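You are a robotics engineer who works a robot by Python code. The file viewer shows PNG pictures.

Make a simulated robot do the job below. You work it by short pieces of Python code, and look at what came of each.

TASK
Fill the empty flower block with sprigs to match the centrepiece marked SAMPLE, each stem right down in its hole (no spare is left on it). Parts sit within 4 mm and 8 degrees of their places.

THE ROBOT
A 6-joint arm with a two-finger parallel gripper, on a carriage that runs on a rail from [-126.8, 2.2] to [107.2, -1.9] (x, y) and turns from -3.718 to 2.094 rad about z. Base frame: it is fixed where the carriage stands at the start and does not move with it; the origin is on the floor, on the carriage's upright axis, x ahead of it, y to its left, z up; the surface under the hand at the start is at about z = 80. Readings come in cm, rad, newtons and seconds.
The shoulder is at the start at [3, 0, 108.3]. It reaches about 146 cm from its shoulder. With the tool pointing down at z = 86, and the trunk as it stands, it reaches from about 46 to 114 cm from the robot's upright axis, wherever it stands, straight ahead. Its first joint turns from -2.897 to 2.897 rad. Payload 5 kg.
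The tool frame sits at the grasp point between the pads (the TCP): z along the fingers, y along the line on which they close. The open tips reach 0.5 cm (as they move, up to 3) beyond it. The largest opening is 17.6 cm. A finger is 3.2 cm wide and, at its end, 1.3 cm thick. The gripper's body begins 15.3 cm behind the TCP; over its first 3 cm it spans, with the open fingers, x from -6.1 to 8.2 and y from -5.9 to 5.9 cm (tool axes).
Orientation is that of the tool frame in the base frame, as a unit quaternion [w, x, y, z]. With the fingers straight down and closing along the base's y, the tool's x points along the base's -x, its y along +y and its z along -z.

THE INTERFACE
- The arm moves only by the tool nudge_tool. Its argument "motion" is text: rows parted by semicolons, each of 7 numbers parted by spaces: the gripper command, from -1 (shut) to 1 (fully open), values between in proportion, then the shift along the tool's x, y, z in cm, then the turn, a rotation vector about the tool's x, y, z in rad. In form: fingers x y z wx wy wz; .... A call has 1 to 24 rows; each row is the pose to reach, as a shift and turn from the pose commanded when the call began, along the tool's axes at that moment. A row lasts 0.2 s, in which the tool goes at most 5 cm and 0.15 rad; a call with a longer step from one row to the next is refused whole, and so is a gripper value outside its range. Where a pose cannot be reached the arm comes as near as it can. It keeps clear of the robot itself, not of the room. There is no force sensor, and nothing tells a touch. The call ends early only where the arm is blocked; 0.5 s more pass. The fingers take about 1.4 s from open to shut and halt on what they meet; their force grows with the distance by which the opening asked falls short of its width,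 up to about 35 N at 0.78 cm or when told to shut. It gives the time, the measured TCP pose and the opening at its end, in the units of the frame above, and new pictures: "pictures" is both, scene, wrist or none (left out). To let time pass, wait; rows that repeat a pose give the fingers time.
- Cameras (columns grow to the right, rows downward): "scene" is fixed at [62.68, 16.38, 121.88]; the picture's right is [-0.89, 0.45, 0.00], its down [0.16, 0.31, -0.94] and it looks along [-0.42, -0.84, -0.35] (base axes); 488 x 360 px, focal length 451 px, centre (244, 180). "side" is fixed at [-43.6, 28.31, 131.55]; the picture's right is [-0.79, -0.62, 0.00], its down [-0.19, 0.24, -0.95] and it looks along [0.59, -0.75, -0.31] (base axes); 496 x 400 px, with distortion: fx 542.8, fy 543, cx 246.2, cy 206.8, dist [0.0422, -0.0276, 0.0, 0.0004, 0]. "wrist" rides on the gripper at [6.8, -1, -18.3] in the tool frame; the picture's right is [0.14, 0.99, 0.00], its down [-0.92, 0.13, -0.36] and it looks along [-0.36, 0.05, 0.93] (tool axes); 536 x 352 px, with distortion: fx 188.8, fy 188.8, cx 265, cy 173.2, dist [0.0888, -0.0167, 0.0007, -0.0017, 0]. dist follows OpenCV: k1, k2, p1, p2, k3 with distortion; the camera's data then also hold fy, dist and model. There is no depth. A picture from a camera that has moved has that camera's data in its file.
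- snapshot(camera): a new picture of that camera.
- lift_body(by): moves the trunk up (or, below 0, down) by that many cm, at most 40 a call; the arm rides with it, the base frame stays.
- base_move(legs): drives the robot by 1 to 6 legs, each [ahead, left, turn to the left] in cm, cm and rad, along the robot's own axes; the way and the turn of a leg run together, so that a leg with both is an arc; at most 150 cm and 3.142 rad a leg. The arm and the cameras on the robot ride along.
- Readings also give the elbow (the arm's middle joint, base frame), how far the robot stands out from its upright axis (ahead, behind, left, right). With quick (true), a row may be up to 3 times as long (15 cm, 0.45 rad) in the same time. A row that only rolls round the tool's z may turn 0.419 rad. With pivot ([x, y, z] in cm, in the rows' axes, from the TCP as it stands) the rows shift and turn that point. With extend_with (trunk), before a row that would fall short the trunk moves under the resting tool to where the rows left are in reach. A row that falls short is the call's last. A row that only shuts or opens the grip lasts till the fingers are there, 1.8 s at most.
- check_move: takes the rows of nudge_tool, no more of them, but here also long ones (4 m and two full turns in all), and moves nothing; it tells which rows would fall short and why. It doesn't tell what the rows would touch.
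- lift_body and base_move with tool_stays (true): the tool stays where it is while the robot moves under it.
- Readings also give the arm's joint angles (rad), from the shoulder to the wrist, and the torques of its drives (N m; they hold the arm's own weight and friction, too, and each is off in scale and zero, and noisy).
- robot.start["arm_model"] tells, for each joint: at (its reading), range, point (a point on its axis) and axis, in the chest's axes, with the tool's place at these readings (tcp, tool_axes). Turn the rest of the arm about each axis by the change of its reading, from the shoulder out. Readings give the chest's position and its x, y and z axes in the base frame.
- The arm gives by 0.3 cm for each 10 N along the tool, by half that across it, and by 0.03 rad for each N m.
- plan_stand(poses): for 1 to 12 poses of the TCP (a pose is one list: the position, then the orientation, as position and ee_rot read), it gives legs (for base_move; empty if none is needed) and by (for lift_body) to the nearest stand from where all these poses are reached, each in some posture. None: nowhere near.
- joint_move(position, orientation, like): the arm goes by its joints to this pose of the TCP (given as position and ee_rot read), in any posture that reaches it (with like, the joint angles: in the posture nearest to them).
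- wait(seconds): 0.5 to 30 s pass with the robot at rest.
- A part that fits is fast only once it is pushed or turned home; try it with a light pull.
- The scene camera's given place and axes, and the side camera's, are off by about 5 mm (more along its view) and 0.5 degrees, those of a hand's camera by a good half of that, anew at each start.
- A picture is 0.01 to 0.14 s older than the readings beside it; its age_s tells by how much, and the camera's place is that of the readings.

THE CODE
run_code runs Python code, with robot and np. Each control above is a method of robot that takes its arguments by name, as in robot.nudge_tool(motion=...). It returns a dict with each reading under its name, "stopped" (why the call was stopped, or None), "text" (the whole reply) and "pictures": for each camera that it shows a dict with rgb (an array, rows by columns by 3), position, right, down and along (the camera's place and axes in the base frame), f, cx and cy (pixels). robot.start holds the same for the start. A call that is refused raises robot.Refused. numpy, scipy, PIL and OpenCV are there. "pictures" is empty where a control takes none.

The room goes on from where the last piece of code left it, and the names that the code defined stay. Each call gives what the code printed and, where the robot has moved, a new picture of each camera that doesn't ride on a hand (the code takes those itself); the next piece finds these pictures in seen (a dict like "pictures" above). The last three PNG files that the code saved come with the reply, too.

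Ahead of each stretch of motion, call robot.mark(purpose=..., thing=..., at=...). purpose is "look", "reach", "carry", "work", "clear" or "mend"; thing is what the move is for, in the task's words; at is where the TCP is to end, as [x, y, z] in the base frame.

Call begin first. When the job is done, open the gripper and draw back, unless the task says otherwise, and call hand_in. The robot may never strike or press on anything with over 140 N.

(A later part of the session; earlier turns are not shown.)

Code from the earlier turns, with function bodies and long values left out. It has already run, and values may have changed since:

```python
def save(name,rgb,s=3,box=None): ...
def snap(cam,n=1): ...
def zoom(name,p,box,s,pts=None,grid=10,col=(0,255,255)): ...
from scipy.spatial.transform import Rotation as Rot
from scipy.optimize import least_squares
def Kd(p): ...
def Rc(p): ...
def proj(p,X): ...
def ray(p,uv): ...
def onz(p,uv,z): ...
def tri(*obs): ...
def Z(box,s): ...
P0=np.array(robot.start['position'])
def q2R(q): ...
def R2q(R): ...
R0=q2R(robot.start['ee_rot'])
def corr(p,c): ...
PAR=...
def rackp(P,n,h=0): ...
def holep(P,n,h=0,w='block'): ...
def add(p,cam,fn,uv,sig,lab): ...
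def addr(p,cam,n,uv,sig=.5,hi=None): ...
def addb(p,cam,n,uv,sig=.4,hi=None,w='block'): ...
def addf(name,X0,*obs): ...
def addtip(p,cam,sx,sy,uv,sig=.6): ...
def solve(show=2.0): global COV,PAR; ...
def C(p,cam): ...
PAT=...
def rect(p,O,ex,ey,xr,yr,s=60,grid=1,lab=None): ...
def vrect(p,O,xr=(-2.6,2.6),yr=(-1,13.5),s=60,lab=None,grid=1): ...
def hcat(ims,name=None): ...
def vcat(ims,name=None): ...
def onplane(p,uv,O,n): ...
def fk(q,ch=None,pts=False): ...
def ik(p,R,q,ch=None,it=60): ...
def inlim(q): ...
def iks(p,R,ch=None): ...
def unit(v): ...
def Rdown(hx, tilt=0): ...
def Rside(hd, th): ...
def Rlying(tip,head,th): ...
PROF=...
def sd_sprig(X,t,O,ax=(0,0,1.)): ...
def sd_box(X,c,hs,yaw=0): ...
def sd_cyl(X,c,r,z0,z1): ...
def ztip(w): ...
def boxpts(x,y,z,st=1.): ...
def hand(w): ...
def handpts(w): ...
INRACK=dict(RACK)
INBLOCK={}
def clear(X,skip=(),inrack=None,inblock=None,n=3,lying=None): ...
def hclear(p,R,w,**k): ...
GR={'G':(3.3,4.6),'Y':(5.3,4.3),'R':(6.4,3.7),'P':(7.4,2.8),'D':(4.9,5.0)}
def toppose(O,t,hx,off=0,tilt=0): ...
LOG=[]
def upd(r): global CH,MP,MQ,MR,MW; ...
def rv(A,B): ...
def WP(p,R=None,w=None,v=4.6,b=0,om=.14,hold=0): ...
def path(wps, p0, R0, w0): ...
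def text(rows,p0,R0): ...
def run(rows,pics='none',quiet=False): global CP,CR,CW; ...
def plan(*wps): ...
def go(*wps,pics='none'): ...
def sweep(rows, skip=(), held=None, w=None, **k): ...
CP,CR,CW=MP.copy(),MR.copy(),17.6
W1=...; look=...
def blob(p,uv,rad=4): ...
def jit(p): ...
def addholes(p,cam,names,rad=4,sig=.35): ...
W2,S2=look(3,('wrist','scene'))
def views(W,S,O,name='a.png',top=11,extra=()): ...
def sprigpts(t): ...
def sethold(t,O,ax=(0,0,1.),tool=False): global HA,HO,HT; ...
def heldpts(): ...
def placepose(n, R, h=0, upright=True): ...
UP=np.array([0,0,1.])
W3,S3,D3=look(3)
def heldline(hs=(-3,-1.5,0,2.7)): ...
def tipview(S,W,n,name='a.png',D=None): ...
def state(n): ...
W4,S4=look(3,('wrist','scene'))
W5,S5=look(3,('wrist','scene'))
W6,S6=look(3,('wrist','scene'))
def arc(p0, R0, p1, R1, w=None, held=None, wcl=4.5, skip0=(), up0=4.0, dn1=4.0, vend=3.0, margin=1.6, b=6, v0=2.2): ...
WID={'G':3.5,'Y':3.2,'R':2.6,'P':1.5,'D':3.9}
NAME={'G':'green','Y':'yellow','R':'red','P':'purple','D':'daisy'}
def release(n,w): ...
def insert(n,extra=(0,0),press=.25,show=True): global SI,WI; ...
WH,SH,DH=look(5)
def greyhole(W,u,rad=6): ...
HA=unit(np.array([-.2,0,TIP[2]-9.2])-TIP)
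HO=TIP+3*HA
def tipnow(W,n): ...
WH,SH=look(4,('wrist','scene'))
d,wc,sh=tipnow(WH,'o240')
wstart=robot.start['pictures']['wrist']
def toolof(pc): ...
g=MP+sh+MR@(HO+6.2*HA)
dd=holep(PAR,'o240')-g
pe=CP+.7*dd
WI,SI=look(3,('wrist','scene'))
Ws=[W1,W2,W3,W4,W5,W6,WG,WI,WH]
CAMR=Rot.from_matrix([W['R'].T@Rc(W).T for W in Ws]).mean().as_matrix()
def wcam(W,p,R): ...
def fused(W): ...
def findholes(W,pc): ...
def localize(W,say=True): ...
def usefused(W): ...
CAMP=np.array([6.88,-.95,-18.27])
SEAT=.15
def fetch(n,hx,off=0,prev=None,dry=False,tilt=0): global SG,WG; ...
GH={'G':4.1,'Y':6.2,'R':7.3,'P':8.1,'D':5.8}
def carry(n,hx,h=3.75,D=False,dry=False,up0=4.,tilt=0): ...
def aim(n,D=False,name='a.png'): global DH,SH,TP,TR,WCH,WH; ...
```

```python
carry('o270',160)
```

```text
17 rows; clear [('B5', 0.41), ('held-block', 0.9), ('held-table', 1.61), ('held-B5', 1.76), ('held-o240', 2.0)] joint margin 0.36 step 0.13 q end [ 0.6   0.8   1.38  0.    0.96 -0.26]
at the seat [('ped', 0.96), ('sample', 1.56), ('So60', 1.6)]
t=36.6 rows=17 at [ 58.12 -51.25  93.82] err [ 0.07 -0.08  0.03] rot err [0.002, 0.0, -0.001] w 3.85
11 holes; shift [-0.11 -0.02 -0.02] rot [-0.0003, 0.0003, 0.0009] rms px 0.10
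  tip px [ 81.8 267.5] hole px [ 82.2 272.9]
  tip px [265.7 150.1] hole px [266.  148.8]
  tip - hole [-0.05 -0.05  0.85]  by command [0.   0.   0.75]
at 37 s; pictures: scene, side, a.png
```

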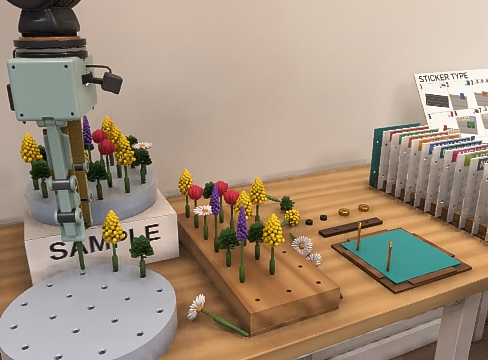

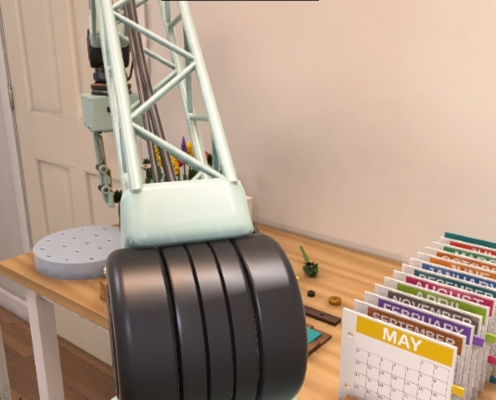

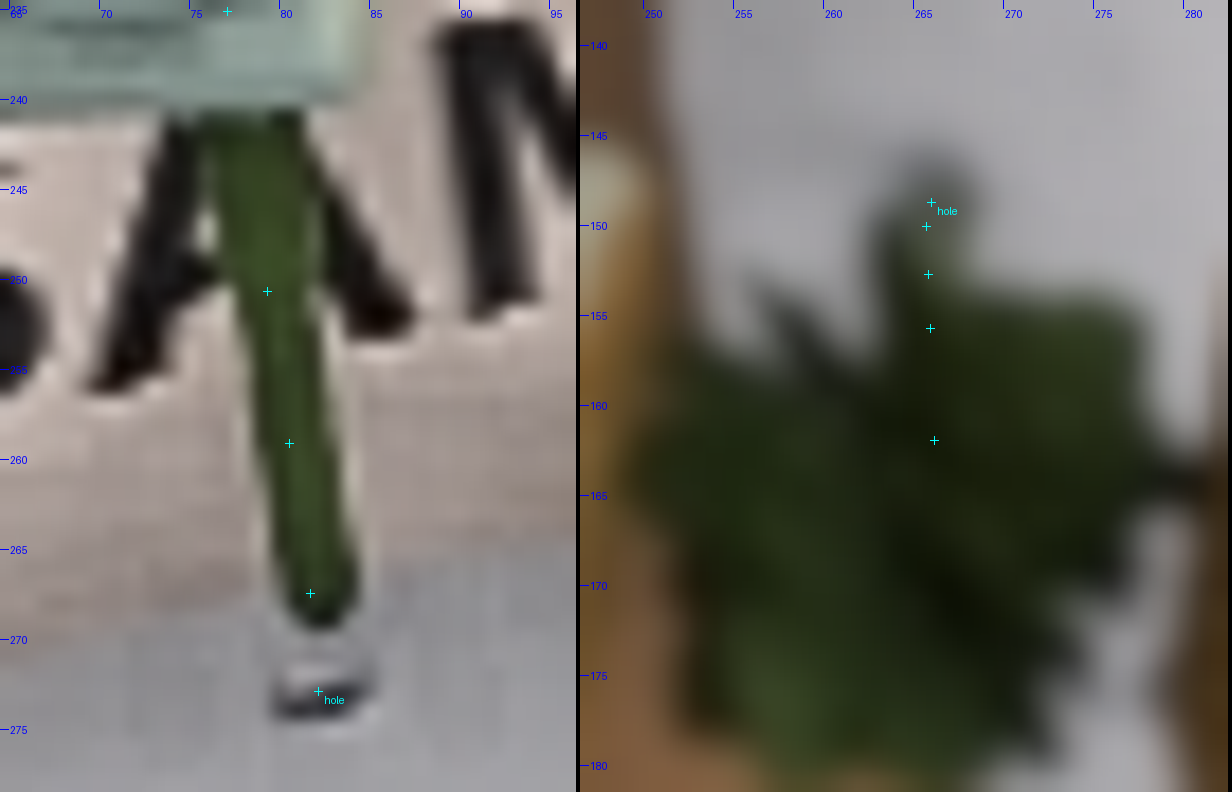

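```python
def insert(n,d=(0,0),press=.25,show=True,upto=None):
    global WI,SI
    tipz=(CP+CR@(HO-3*HA))[2]-holep(PAR,n,SEAT)[2]; pin=CP+[d[0],d[1],0]; pe=pin-(tipz+3+press)*UP
    robot.mark(purpose='carry',thing=NAME[HT]+' sprig',at=pe.tolist())
    if upto: go(WP(pin-max(tipz-.4,0)*UP,v=.4),WP(pin-(tipz+upto)*UP,v=.5,hold=1))
    else: go(WP(pin-max(tipz-.4,0)*UP,v=.4),WP(pin-(tipz+.6)*UP,v=.5),WP(pe+.7*UP,v=1.2),WP(pe,v=.7,hold=1))
    WI,SI=look(3,('wrist','scene')); p,R=localize(WI); print('  shoulder - seat',p+R@HO-holep(PAR,n,SEAT),'torques',LOG[-2]['joint torques'],LOG[-1]['joint torques'])
    if show: views(WI,SI,holep(PAR,n,SEAT))
    return (p+R@HO-holep(PAR,n,SEAT))[2]
insert('o270',(.05,.02))
```

```text
t=38.1 rows=6 at [ 58.04 -51.16  90.  ] err [-0.06 -0.01  0.21] rot err [-0.007, -0.0, -0.001] w 3.85
10 holes; shift [-0.1  -0.03  0.04] rot [0.0002, -0.0, 0.0003] rms px 0.08
  shoulder - seat [-0.03 -0.03  0.03] torques [0.66, -75.19, -4.69, -23.42, -0.72, -0.23, -0.27] [-1.93, -73.9, -4.2, -19.66, 0.37, 0.47, -0.33]
at 38 s; pictures: scene, side, a.png
```

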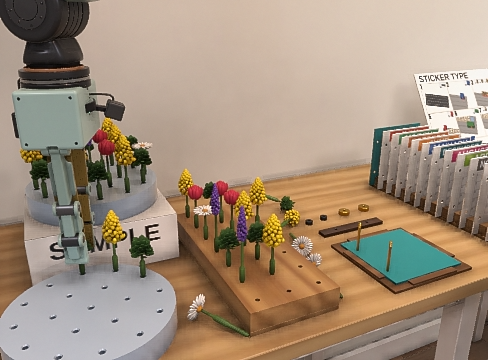

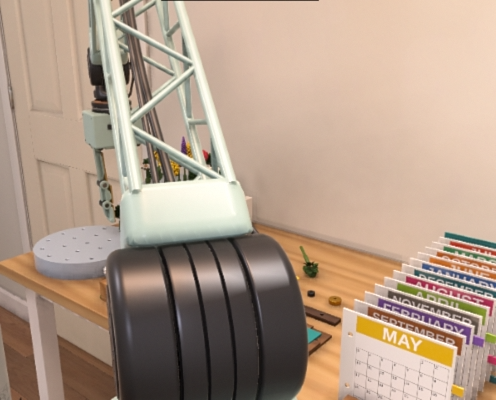

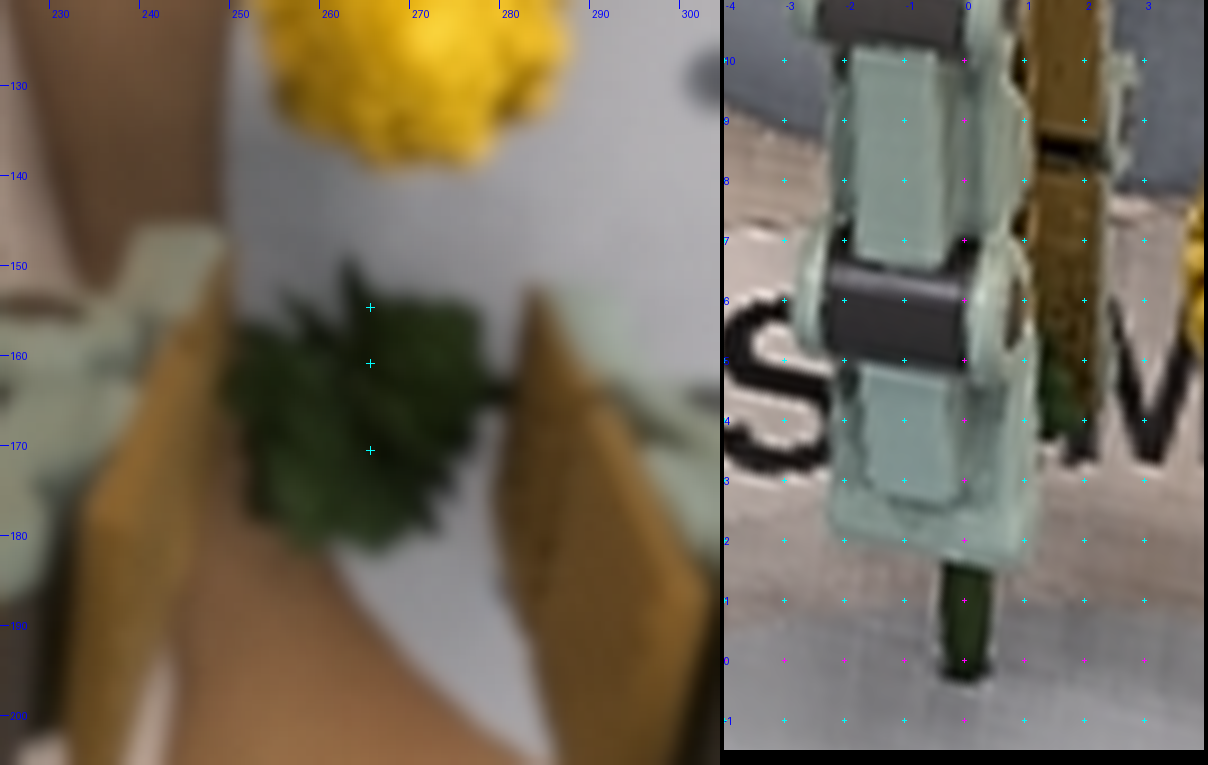

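```python
release('o270',4.7)
GR['D']=(4.7,5.1)
fetch('A2',134,off=-.3,prev='o270')
```

```text
t=39.0 rows=1 at [ 58.04 -51.18  89.79] err [-0.06 -0.03 -0.  ] rot err [0.004, 0.002, -0.003] w 4.67
12 rows; clear [('B2', 0.32), ('A3', 0.89), ('A1', 0.91), ('ped', 1.14), ('sample', 1.66)] joint margin 0.74 step 0.09 q end [ 0.79  0.63  1.82 -0.    0.69  0.01]
t=42.5 rows=13 at [ 36.17 -53.08  91.36] err [ 0.05 -0.04 -0.18] rot err [0.001, 0.002, 0.002] w 3.79
grip point [-0.23 -0.01  1.73] shoulder [-0.24 -0.    7.53]
held [-0.24 -0.    7.53] [ 0.  0. -1.]
at 43 s; pictures: scene, side, g.png
```

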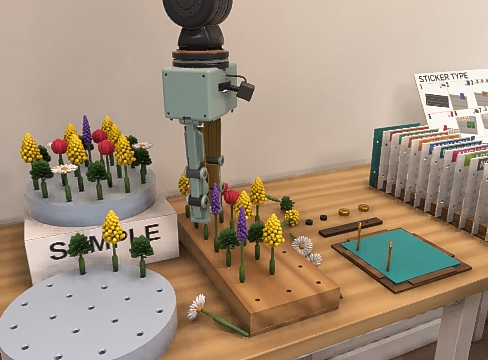

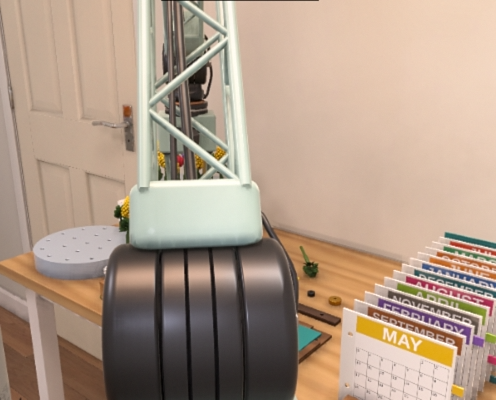

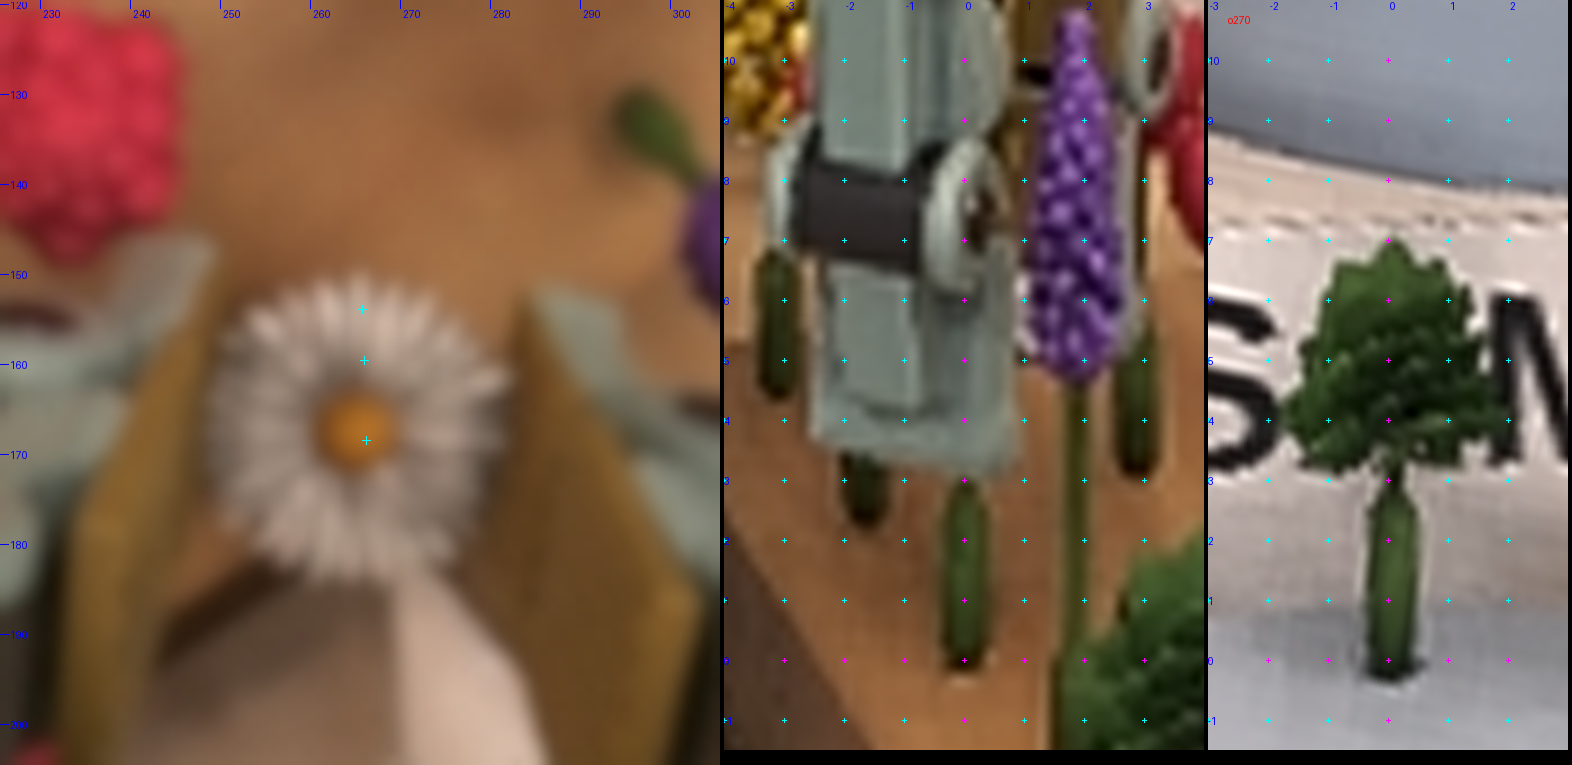

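```python
carry('o300',185)
```

```text
16 rows; clear [('B2', 0.4), ('held-block', 0.9), ('A3', 0.94), ('A1', 1.0), ('held-table', 1.78)] joint margin 0.75 step 0.10 q end [ 0.56  0.84  1.26 -0.    1.04 -0.65]
at the seat [('o270', 1.83), ('ped', 2.67), ('So60', 4.2)]
t=46.1 rows=16 at [ 62.73 -49.87  94.94] err [-0.13  0.13 -0.15] rot err [-0.004, 0.002, 0.001] w 3.79
10 holes; shift [-0.    0.03  0.05] rot [0.0005, 0.0001, -0.0002] rms px 0.06
  tip px [ 50.  280.7] hole px [ 49.5 284.5]
  tip px [265.7 148.8] hole px [264.3 148.4]
  tip - hole [-0.16  0.18  0.64]  by command [0.   0.   0.75]
at 46 s; pictures: scene, side, a.png
```

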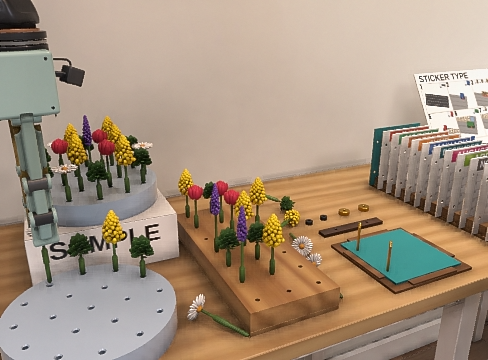

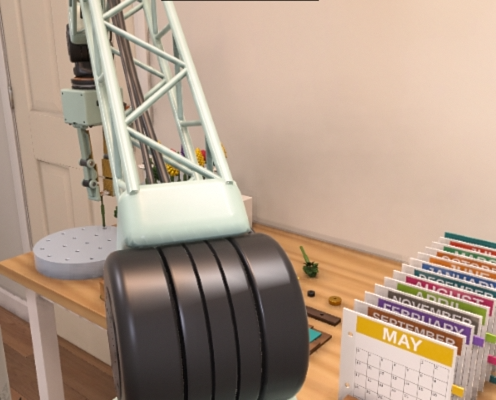

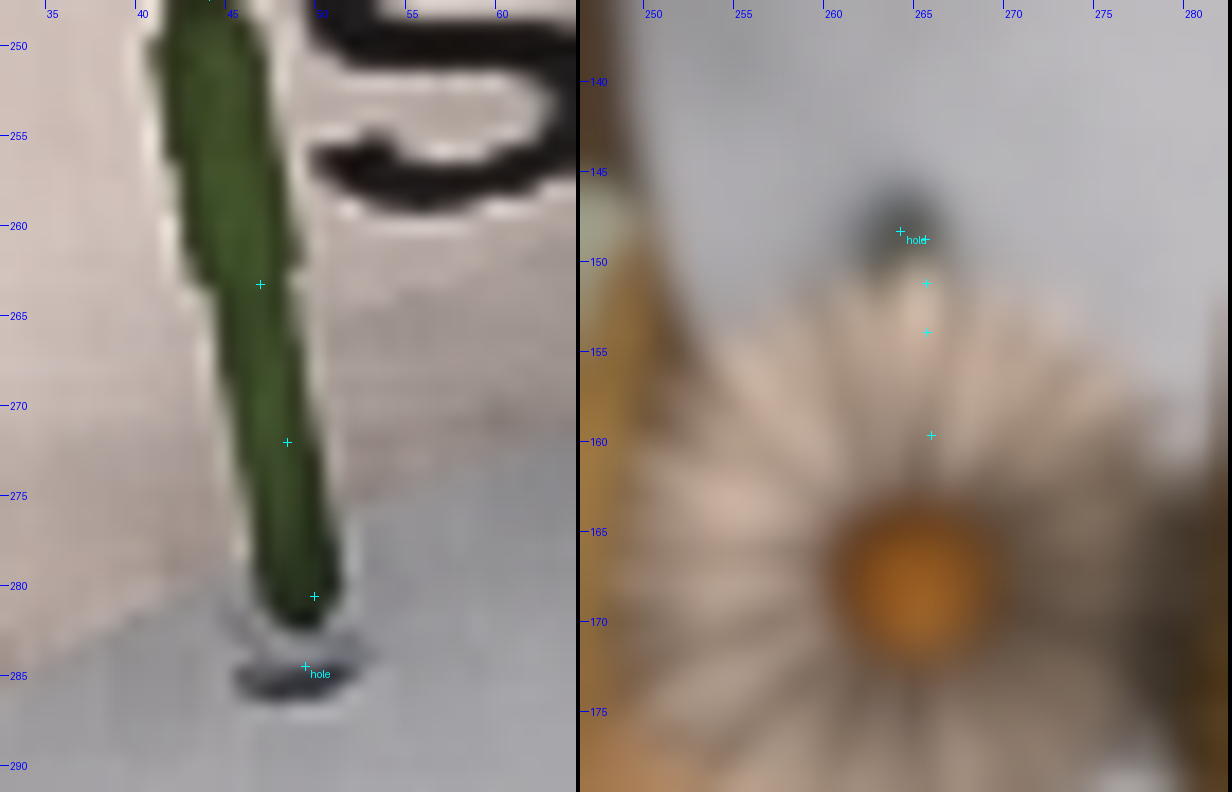

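```python
aim('o300',True)
```

```text
10 holes; shift [-0.    0.03  0.06] rot [0.0005, 0.0001, -0.0002] rms px 0.07
  tip px [ 50.  280.7] hole px [ 49.5 284.5]
  tip px [265.7 148.8] hole px [264.3 148.4]
  tip px [103.2 225.4] hole px [103.6 227.9]
  tip - hole [-0.16  0.18  0.64]  by command [0.   0.   0.75]
at 46 s; pictures: a.png
```

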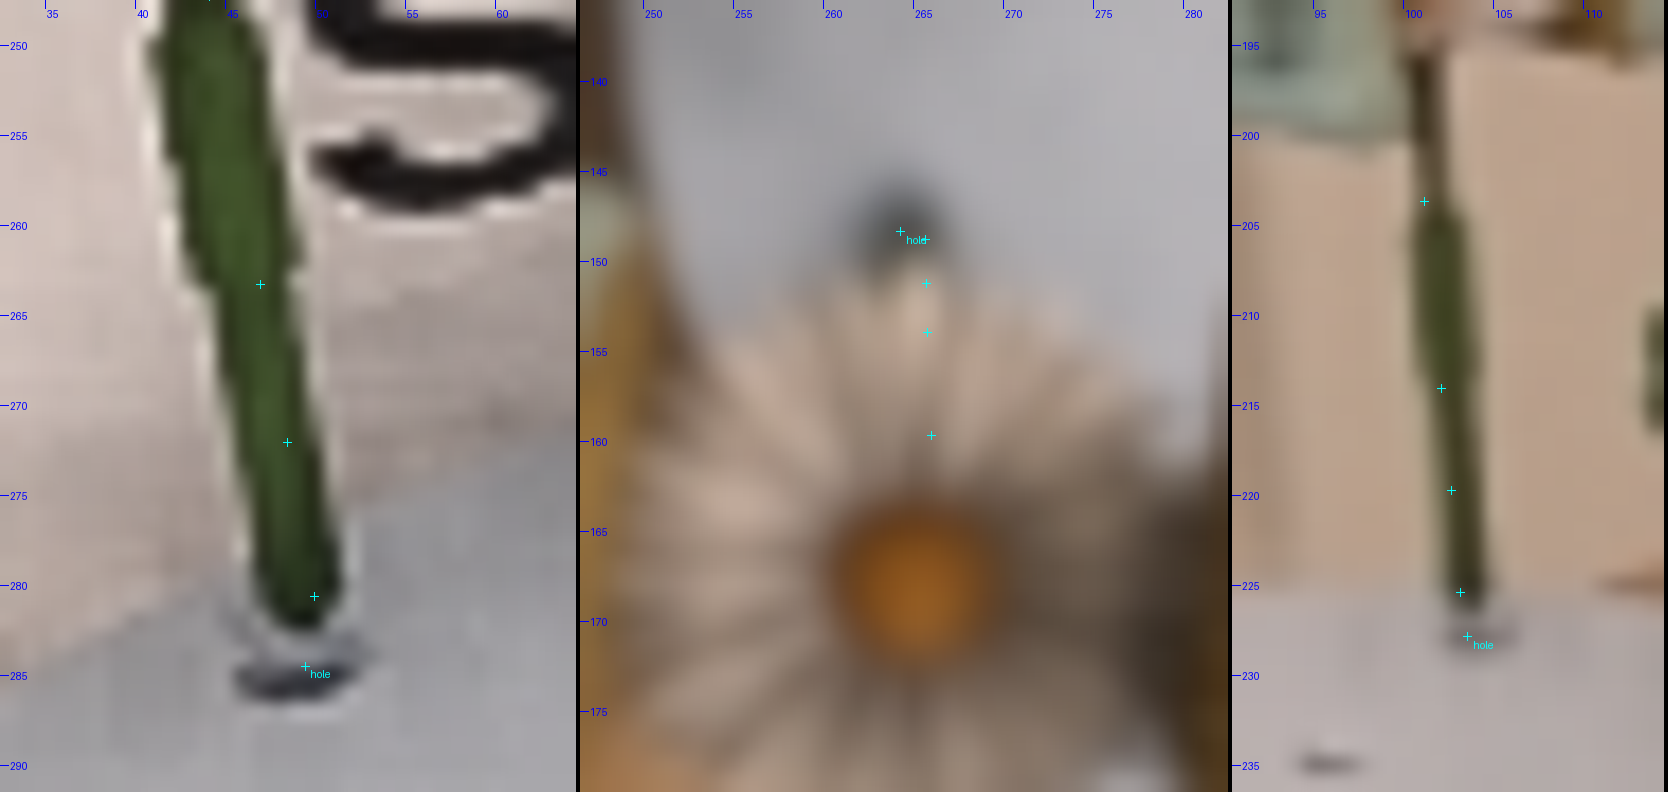

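```python
insert('o300',(.03,-.02))
```

```text
t=47.6 rows=6 at [ 62.87 -50.05  91.38] err [-0.02 -0.03  0.29] rot err [0.004, -0.002, 0.001] w 3.79
7 holes; shift [-0.14  0.03  0.  ] rot [0.0001, 0.0003, 0.0008] rms px 0.07
  shoulder - seat [-0.12  0.    0.1 ] torques [0.35, -80.97, -4.4, -24.84, -0.67, 0.14, -0.31] [1.59, -73.63, -4.61, -21.18, -1.26, -0.47, -0.34]
at 48 s; pictures: scene, side, a.png
```

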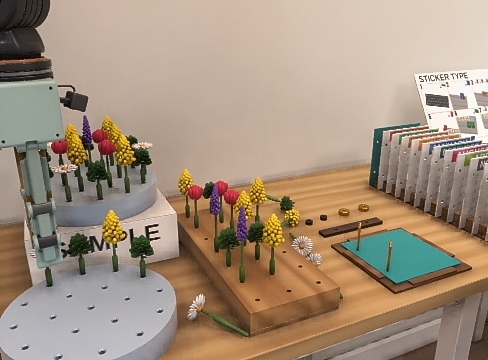

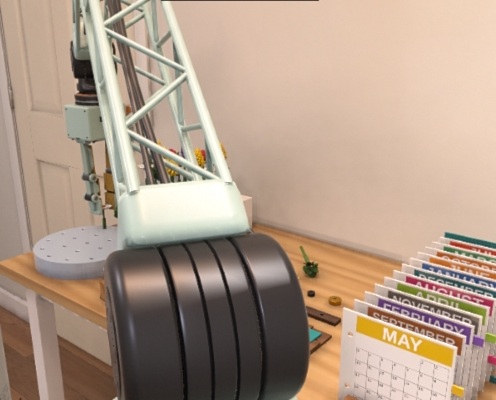

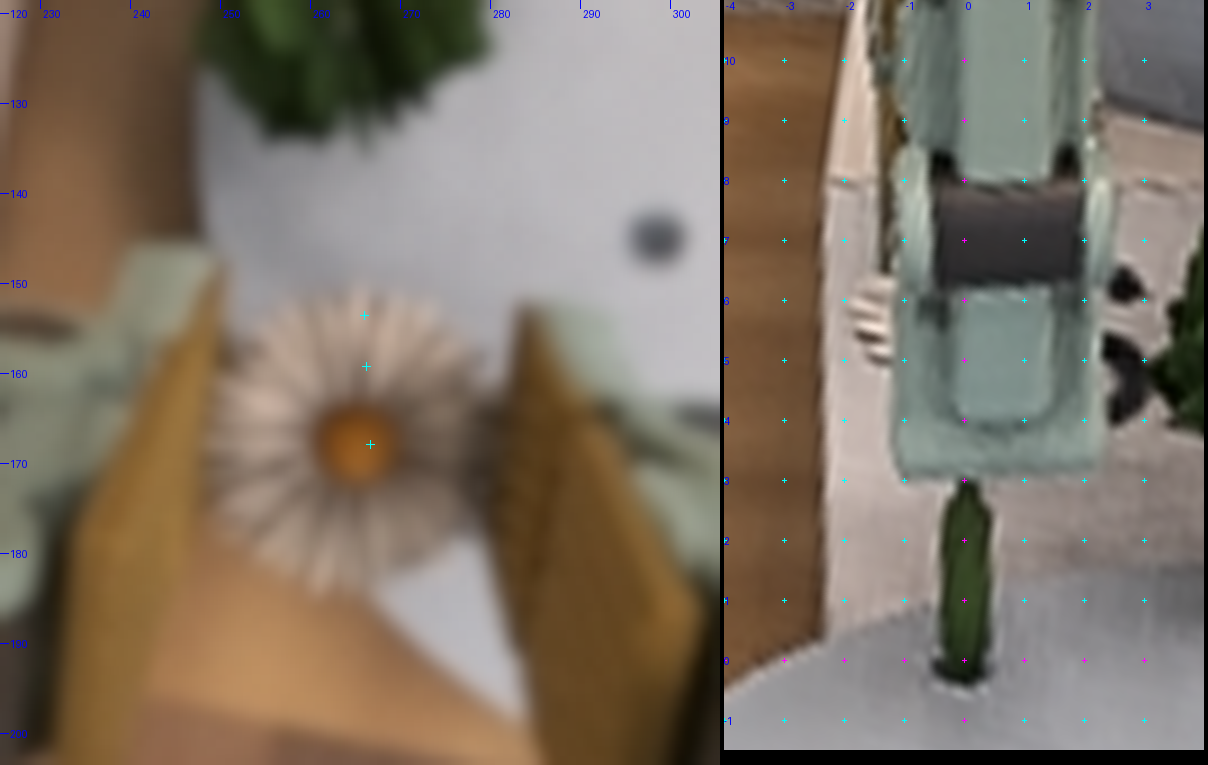

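```python
release('o300',4.7)
fetch('A4',134,off=.25,prev='o300')
assert 3.4<MW<4.1
carry('o330',72,D=True)
```

```text
t=48.4 rows=1 at [ 62.75 -50.18  91.13] err [-0.14 -0.16  0.04] rot err [0.004, -0.002, 0.001] w 4.7
14 rows; clear [('B4', 0.55), ('B3', 0.77), ('A3', 0.93), ('A5', 1.53), ('o270', 2.07)] joint margin 0.58 step 0.12 q end [ 0.68  0.58  1.98 -0.    0.58  0.12]
t=52.5 rows=15 at [ 36.57 -42.95  90.13] err [-0.12  0.08  0.1 ] rot err [-0.002, 0.005, 0.002] w 3.84
grip point [0.15 0.01 2.18] shoulder [0.15 0.03 6.28]
held [0.15 0.03 6.28] [ 0.   -0.01 -1.  ]
16 rows; clear [('B4', 0.59), ('held-block', 0.9), ('A3', 0.95), ('B3', 1.35), ('o300', 1.39)] joint margin 0.59 step 0.16 q end [ 0.51  0.88  1.2  -0.    1.07  1.37]
at the seat [('o300', 0.68), ('block', 3.42), ('o270', 4.34)]
t=56.2 rows=16 at [ 66.72 -46.65  93.76] err [ 0.01 -0.05 -0.08] rot err [0.003, -0.002, 0.0] w 3.84
11 holes; shift [ 0.06 -0.03  0.03] rot [-0.0001, 0.0001, -0.0005] rms px 0.14
  tip px [ 22.6 297.9] hole px [ 23.8 303.4]
  tip px [266.5 148.4] hole px [266.2 146.5]
  tip px [ 82.6 225.2] hole px [ 82.7 228.6]
  tip - hole [ 0.02 -0.07  0.78]  by command [0.   0.   0.75]
at 56 s; pictures: scene, side, g.png, a.png
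```

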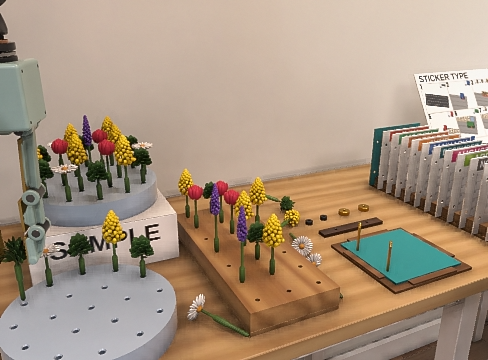

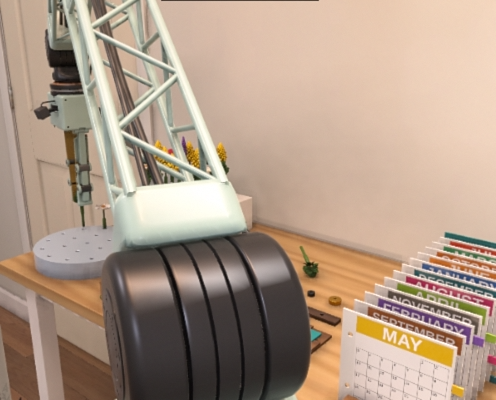

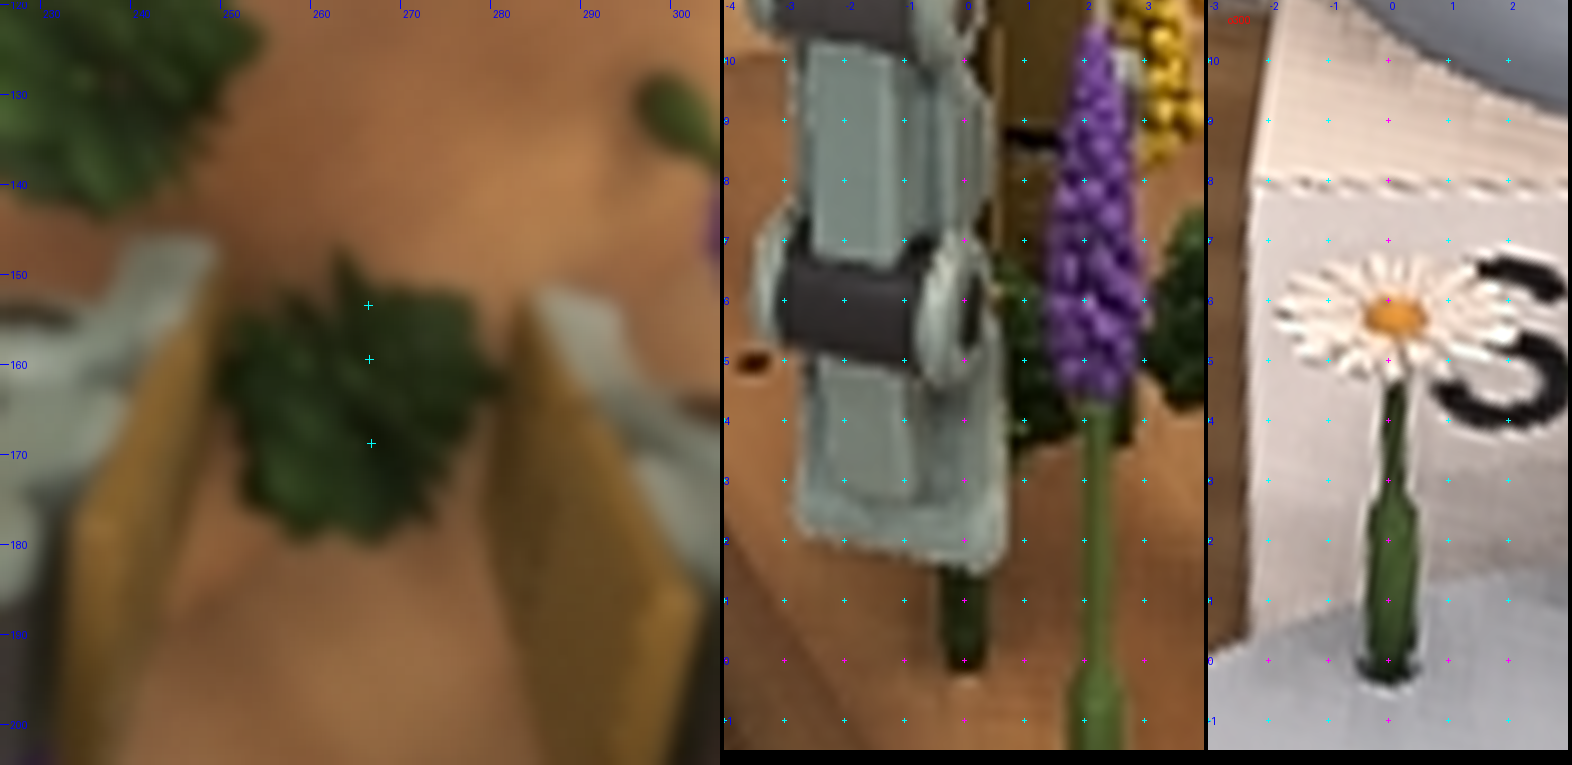

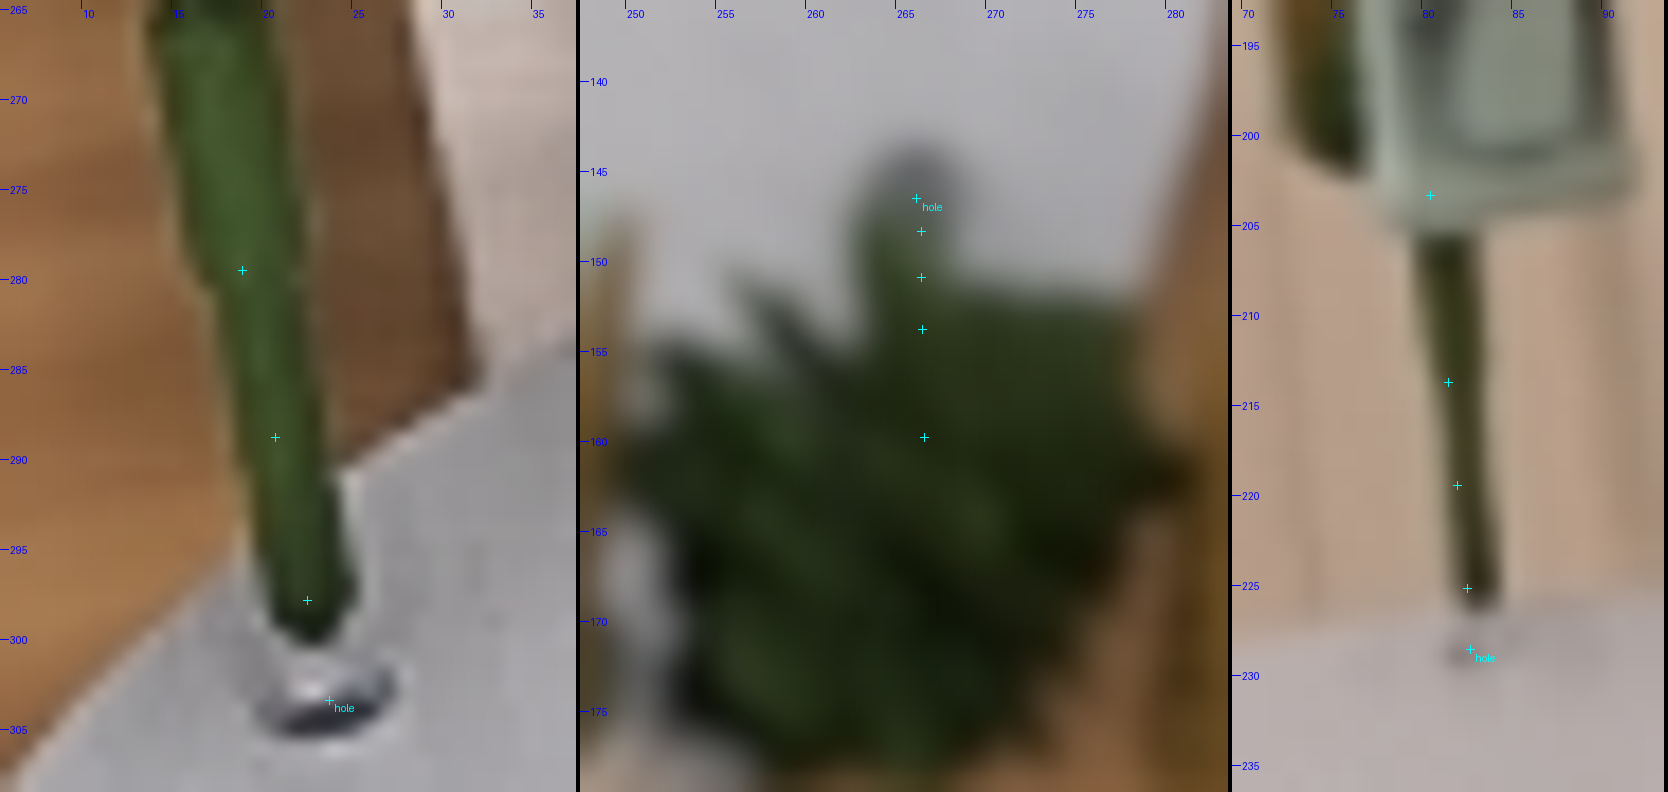

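```python
insert('o330',(0,.08))
```

```text
t=57.7 rows=6 at [ 66.83 -46.52  90.08] err [0.12 0.   0.24] rot err [-0.002, 0.002, -0.002] w 3.84
4 holes; shift [ 0.   -0.15  0.03] rot [-0.0002, 0.0, -0.0] rms px 0.14
  shoulder - seat [ 0.04 -0.06  0.01] torques [0.55, -81.02, -4.8, -24.11, -0.67, -0.1, -0.21] [3.62, -74.71, -4.89, -20.78, -1.1, -0.13, -0.32]
at 58 s; pictures: scene, side, a.png
```

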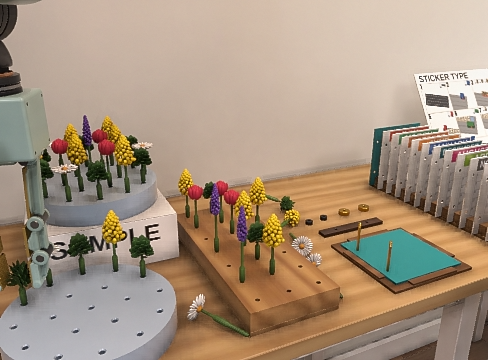

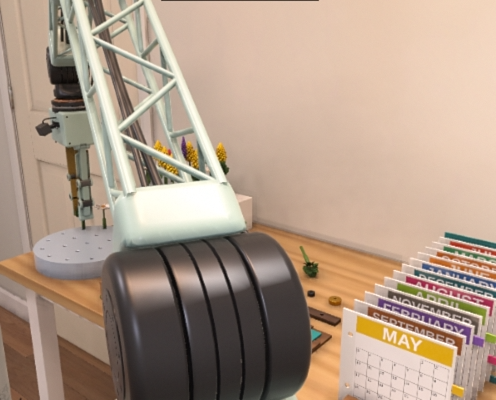

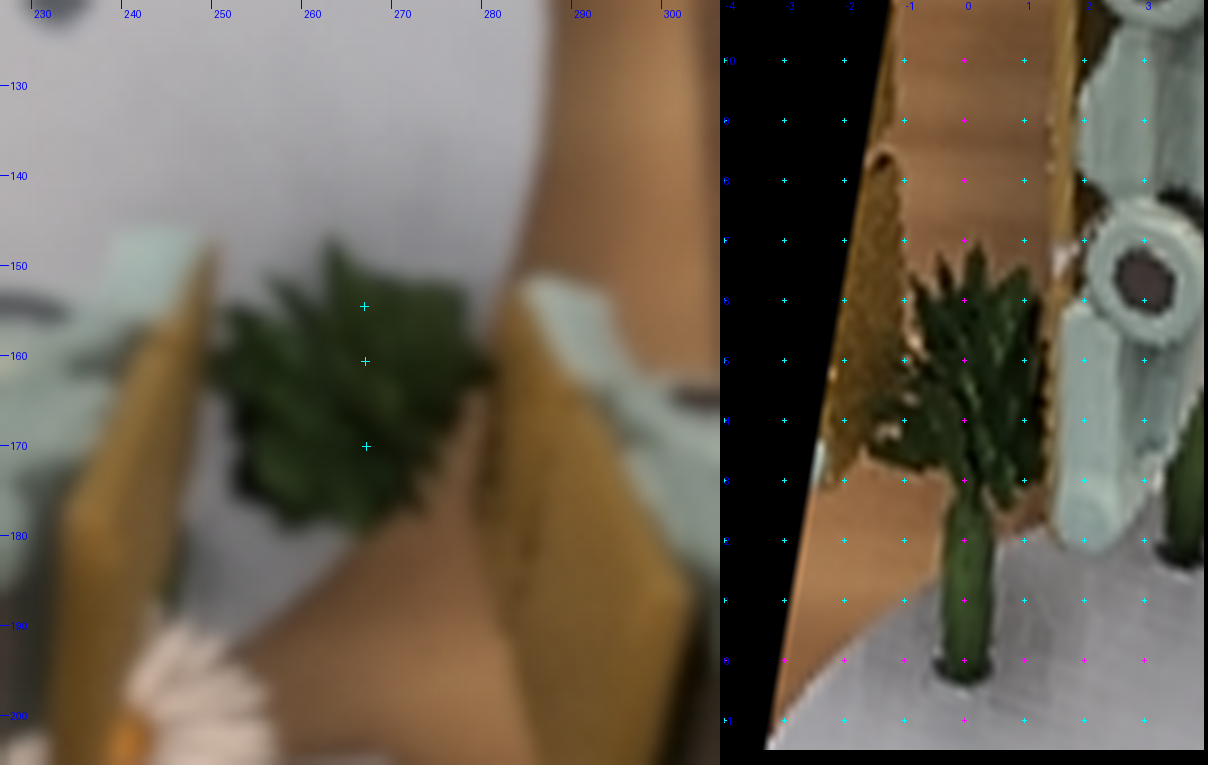

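```python
PROF['Y']=[(0,-3.15),(.3,-3.15),(.4,0),(.4,2.7),(.22,3),(.22,4.9),(1.4,5.0),(1.85,5.9),(1.5,7.8),(.45,10.4),(0,10.5)]
PROF['G']=[(0,-3.15),(.3,-3.15),(.4,0),(.4,2.7),(.22,3),(.22,3.2),(1.6,3.2),(1.95,4.0),(1.1,6.5),(0,7.0)]
GR['Y']=(5.0,4.6);GR['G']=(3.2,4.8)
release('o330',4.7)
fetch('B5',134,off=-.1,prev='o330')
assert 3.2<MW<4.1
carry('o0',105,D=True)
```

```text
t=58.8 rows=1 at [ 66.63 -46.56  89.75] err [-0.08 -0.04 -0.09] rot err [0.002, -0.0, 0.0] w 4.68
15 rows; clear [('B4', 0.53), ('o300', 0.76), ('A5', 1.28), ('block', 4.14), ('o270', 4.32)] joint margin 0.42 step 0.16 q end [ 0.66  0.48  2.14 -0.    0.52  0.14]
t=62.9 rows=16 at [ 31.32 -37.29  91.89] err [-0.01  0.19  0.06] rot err [0.001, 0.002, 0.002] w 3.6
grip point [-0.27 -0.1   1.85] shoulder [-0.28 -0.1   8.05]
held [-0.28 -0.08  8.05] [ 0.    0.01 -1.  ]
19 rows; clear [('held-block', 0.75), ('B4', 0.88), ('A5', 1.38), ('held-table', 1.41), ('held-B4', 2.16)] joint margin 0.43 step 0.12 q end [0.46 0.84 1.25 0.01 1.04 0.84]
at the seat [('o330', 1.39), ('o300', 4.35), ('block', 5.16)]
t=67.1 rows=19 at [ 68.11 -41.4   95.48] err [ 0.07 -0.08 -0.13] rot err [0.0, -0.002, -0.001] w 3.6
12 holes; shift [-0.02 -0.09  0.04] rot [-0.0003, 0.0003, 0.0002] rms px 0.12
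  tip px [ 11.6 320.9] hole px [ 13.3 326.2]
  tip px [264.9 148.1] hole px [264.7 146.1]
  tip px [ 62.2 229.7] hole px [ 62.3 232.9]
  tip - hole [ 0.07 -0.11  0.68]  by command [0.   0.   0.75]
at 67 s; pictures: scene, side, g.png, a.png
```

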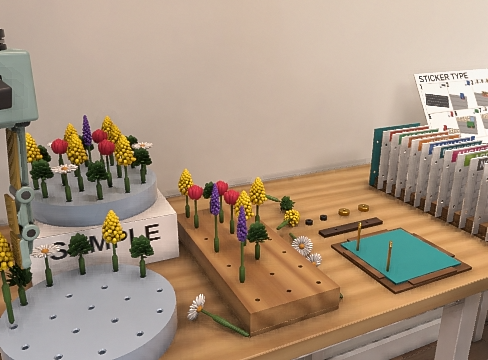

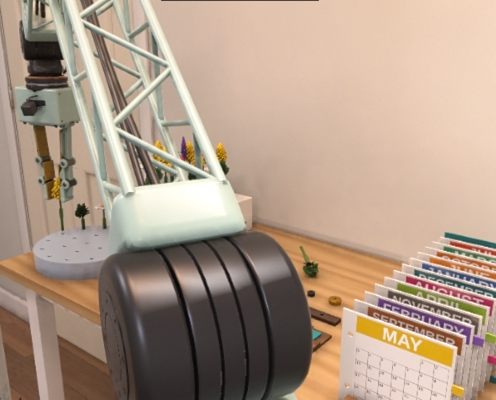

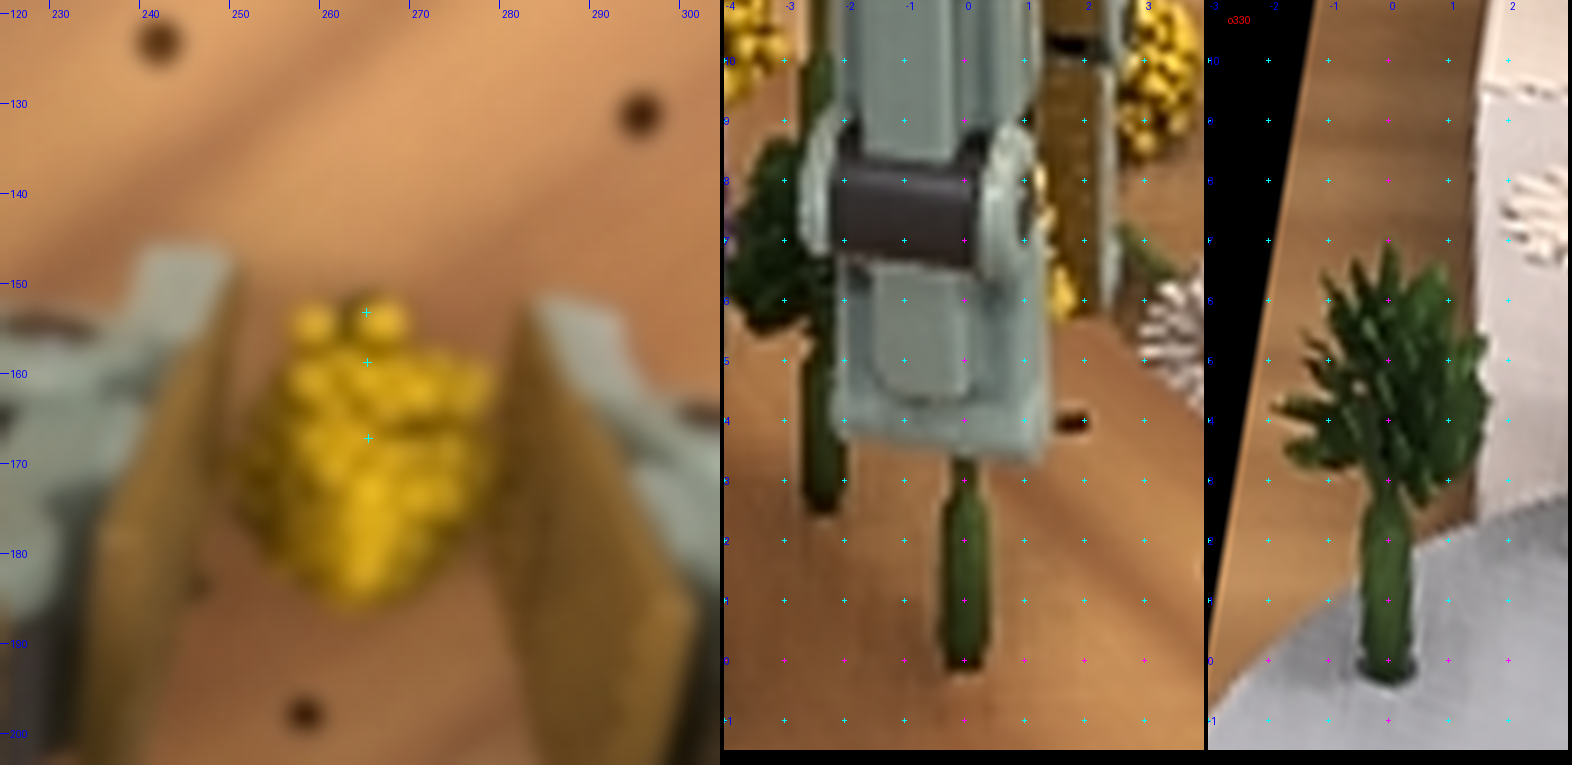

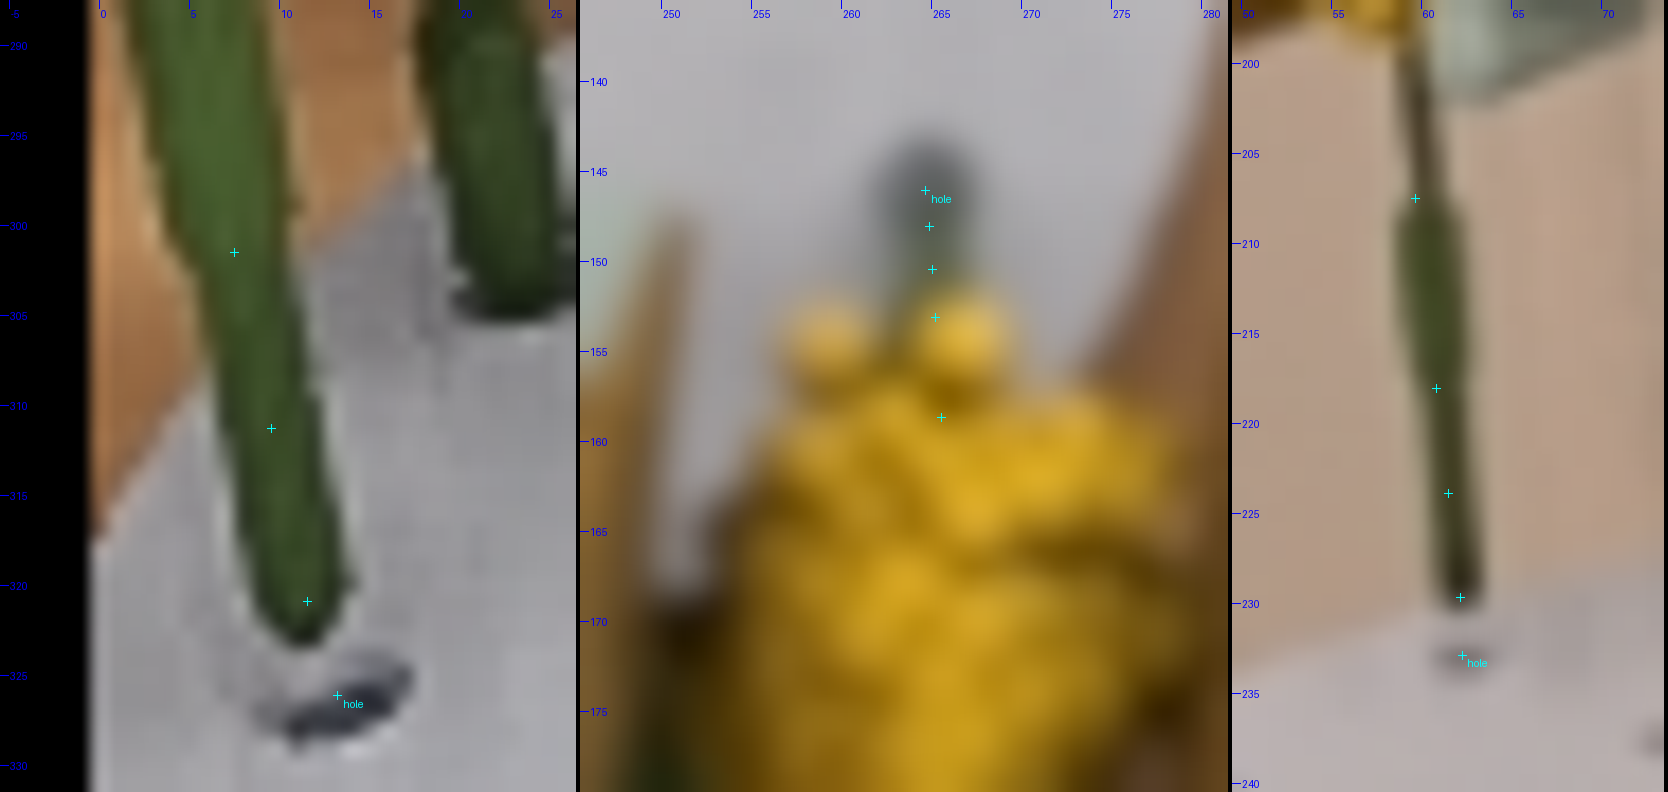

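```python
insert('o0',(-.07,.05))
```

```text
t=68.6 rows=6 at [ 67.9  -41.37  91.89] err [-0.07 -0.1   0.28] rot err [-0.001, -0.004, -0.001] w 3.6
8 holes; shift [ 0.06 -0.03 -0.02] rot [0.0001, -0.0004, 0.0007] rms px 0.17
  shoulder - seat [-0.01 -0.02  0.02] torques [0.5, -80.84, -5.14, -24.52, -0.66, -0.07, -0.33] [0.56, -75.8, -4.67, -21.83, -0.72, 0.04, -0.23]
at 69 s; pictures: scene, side, a.png
```

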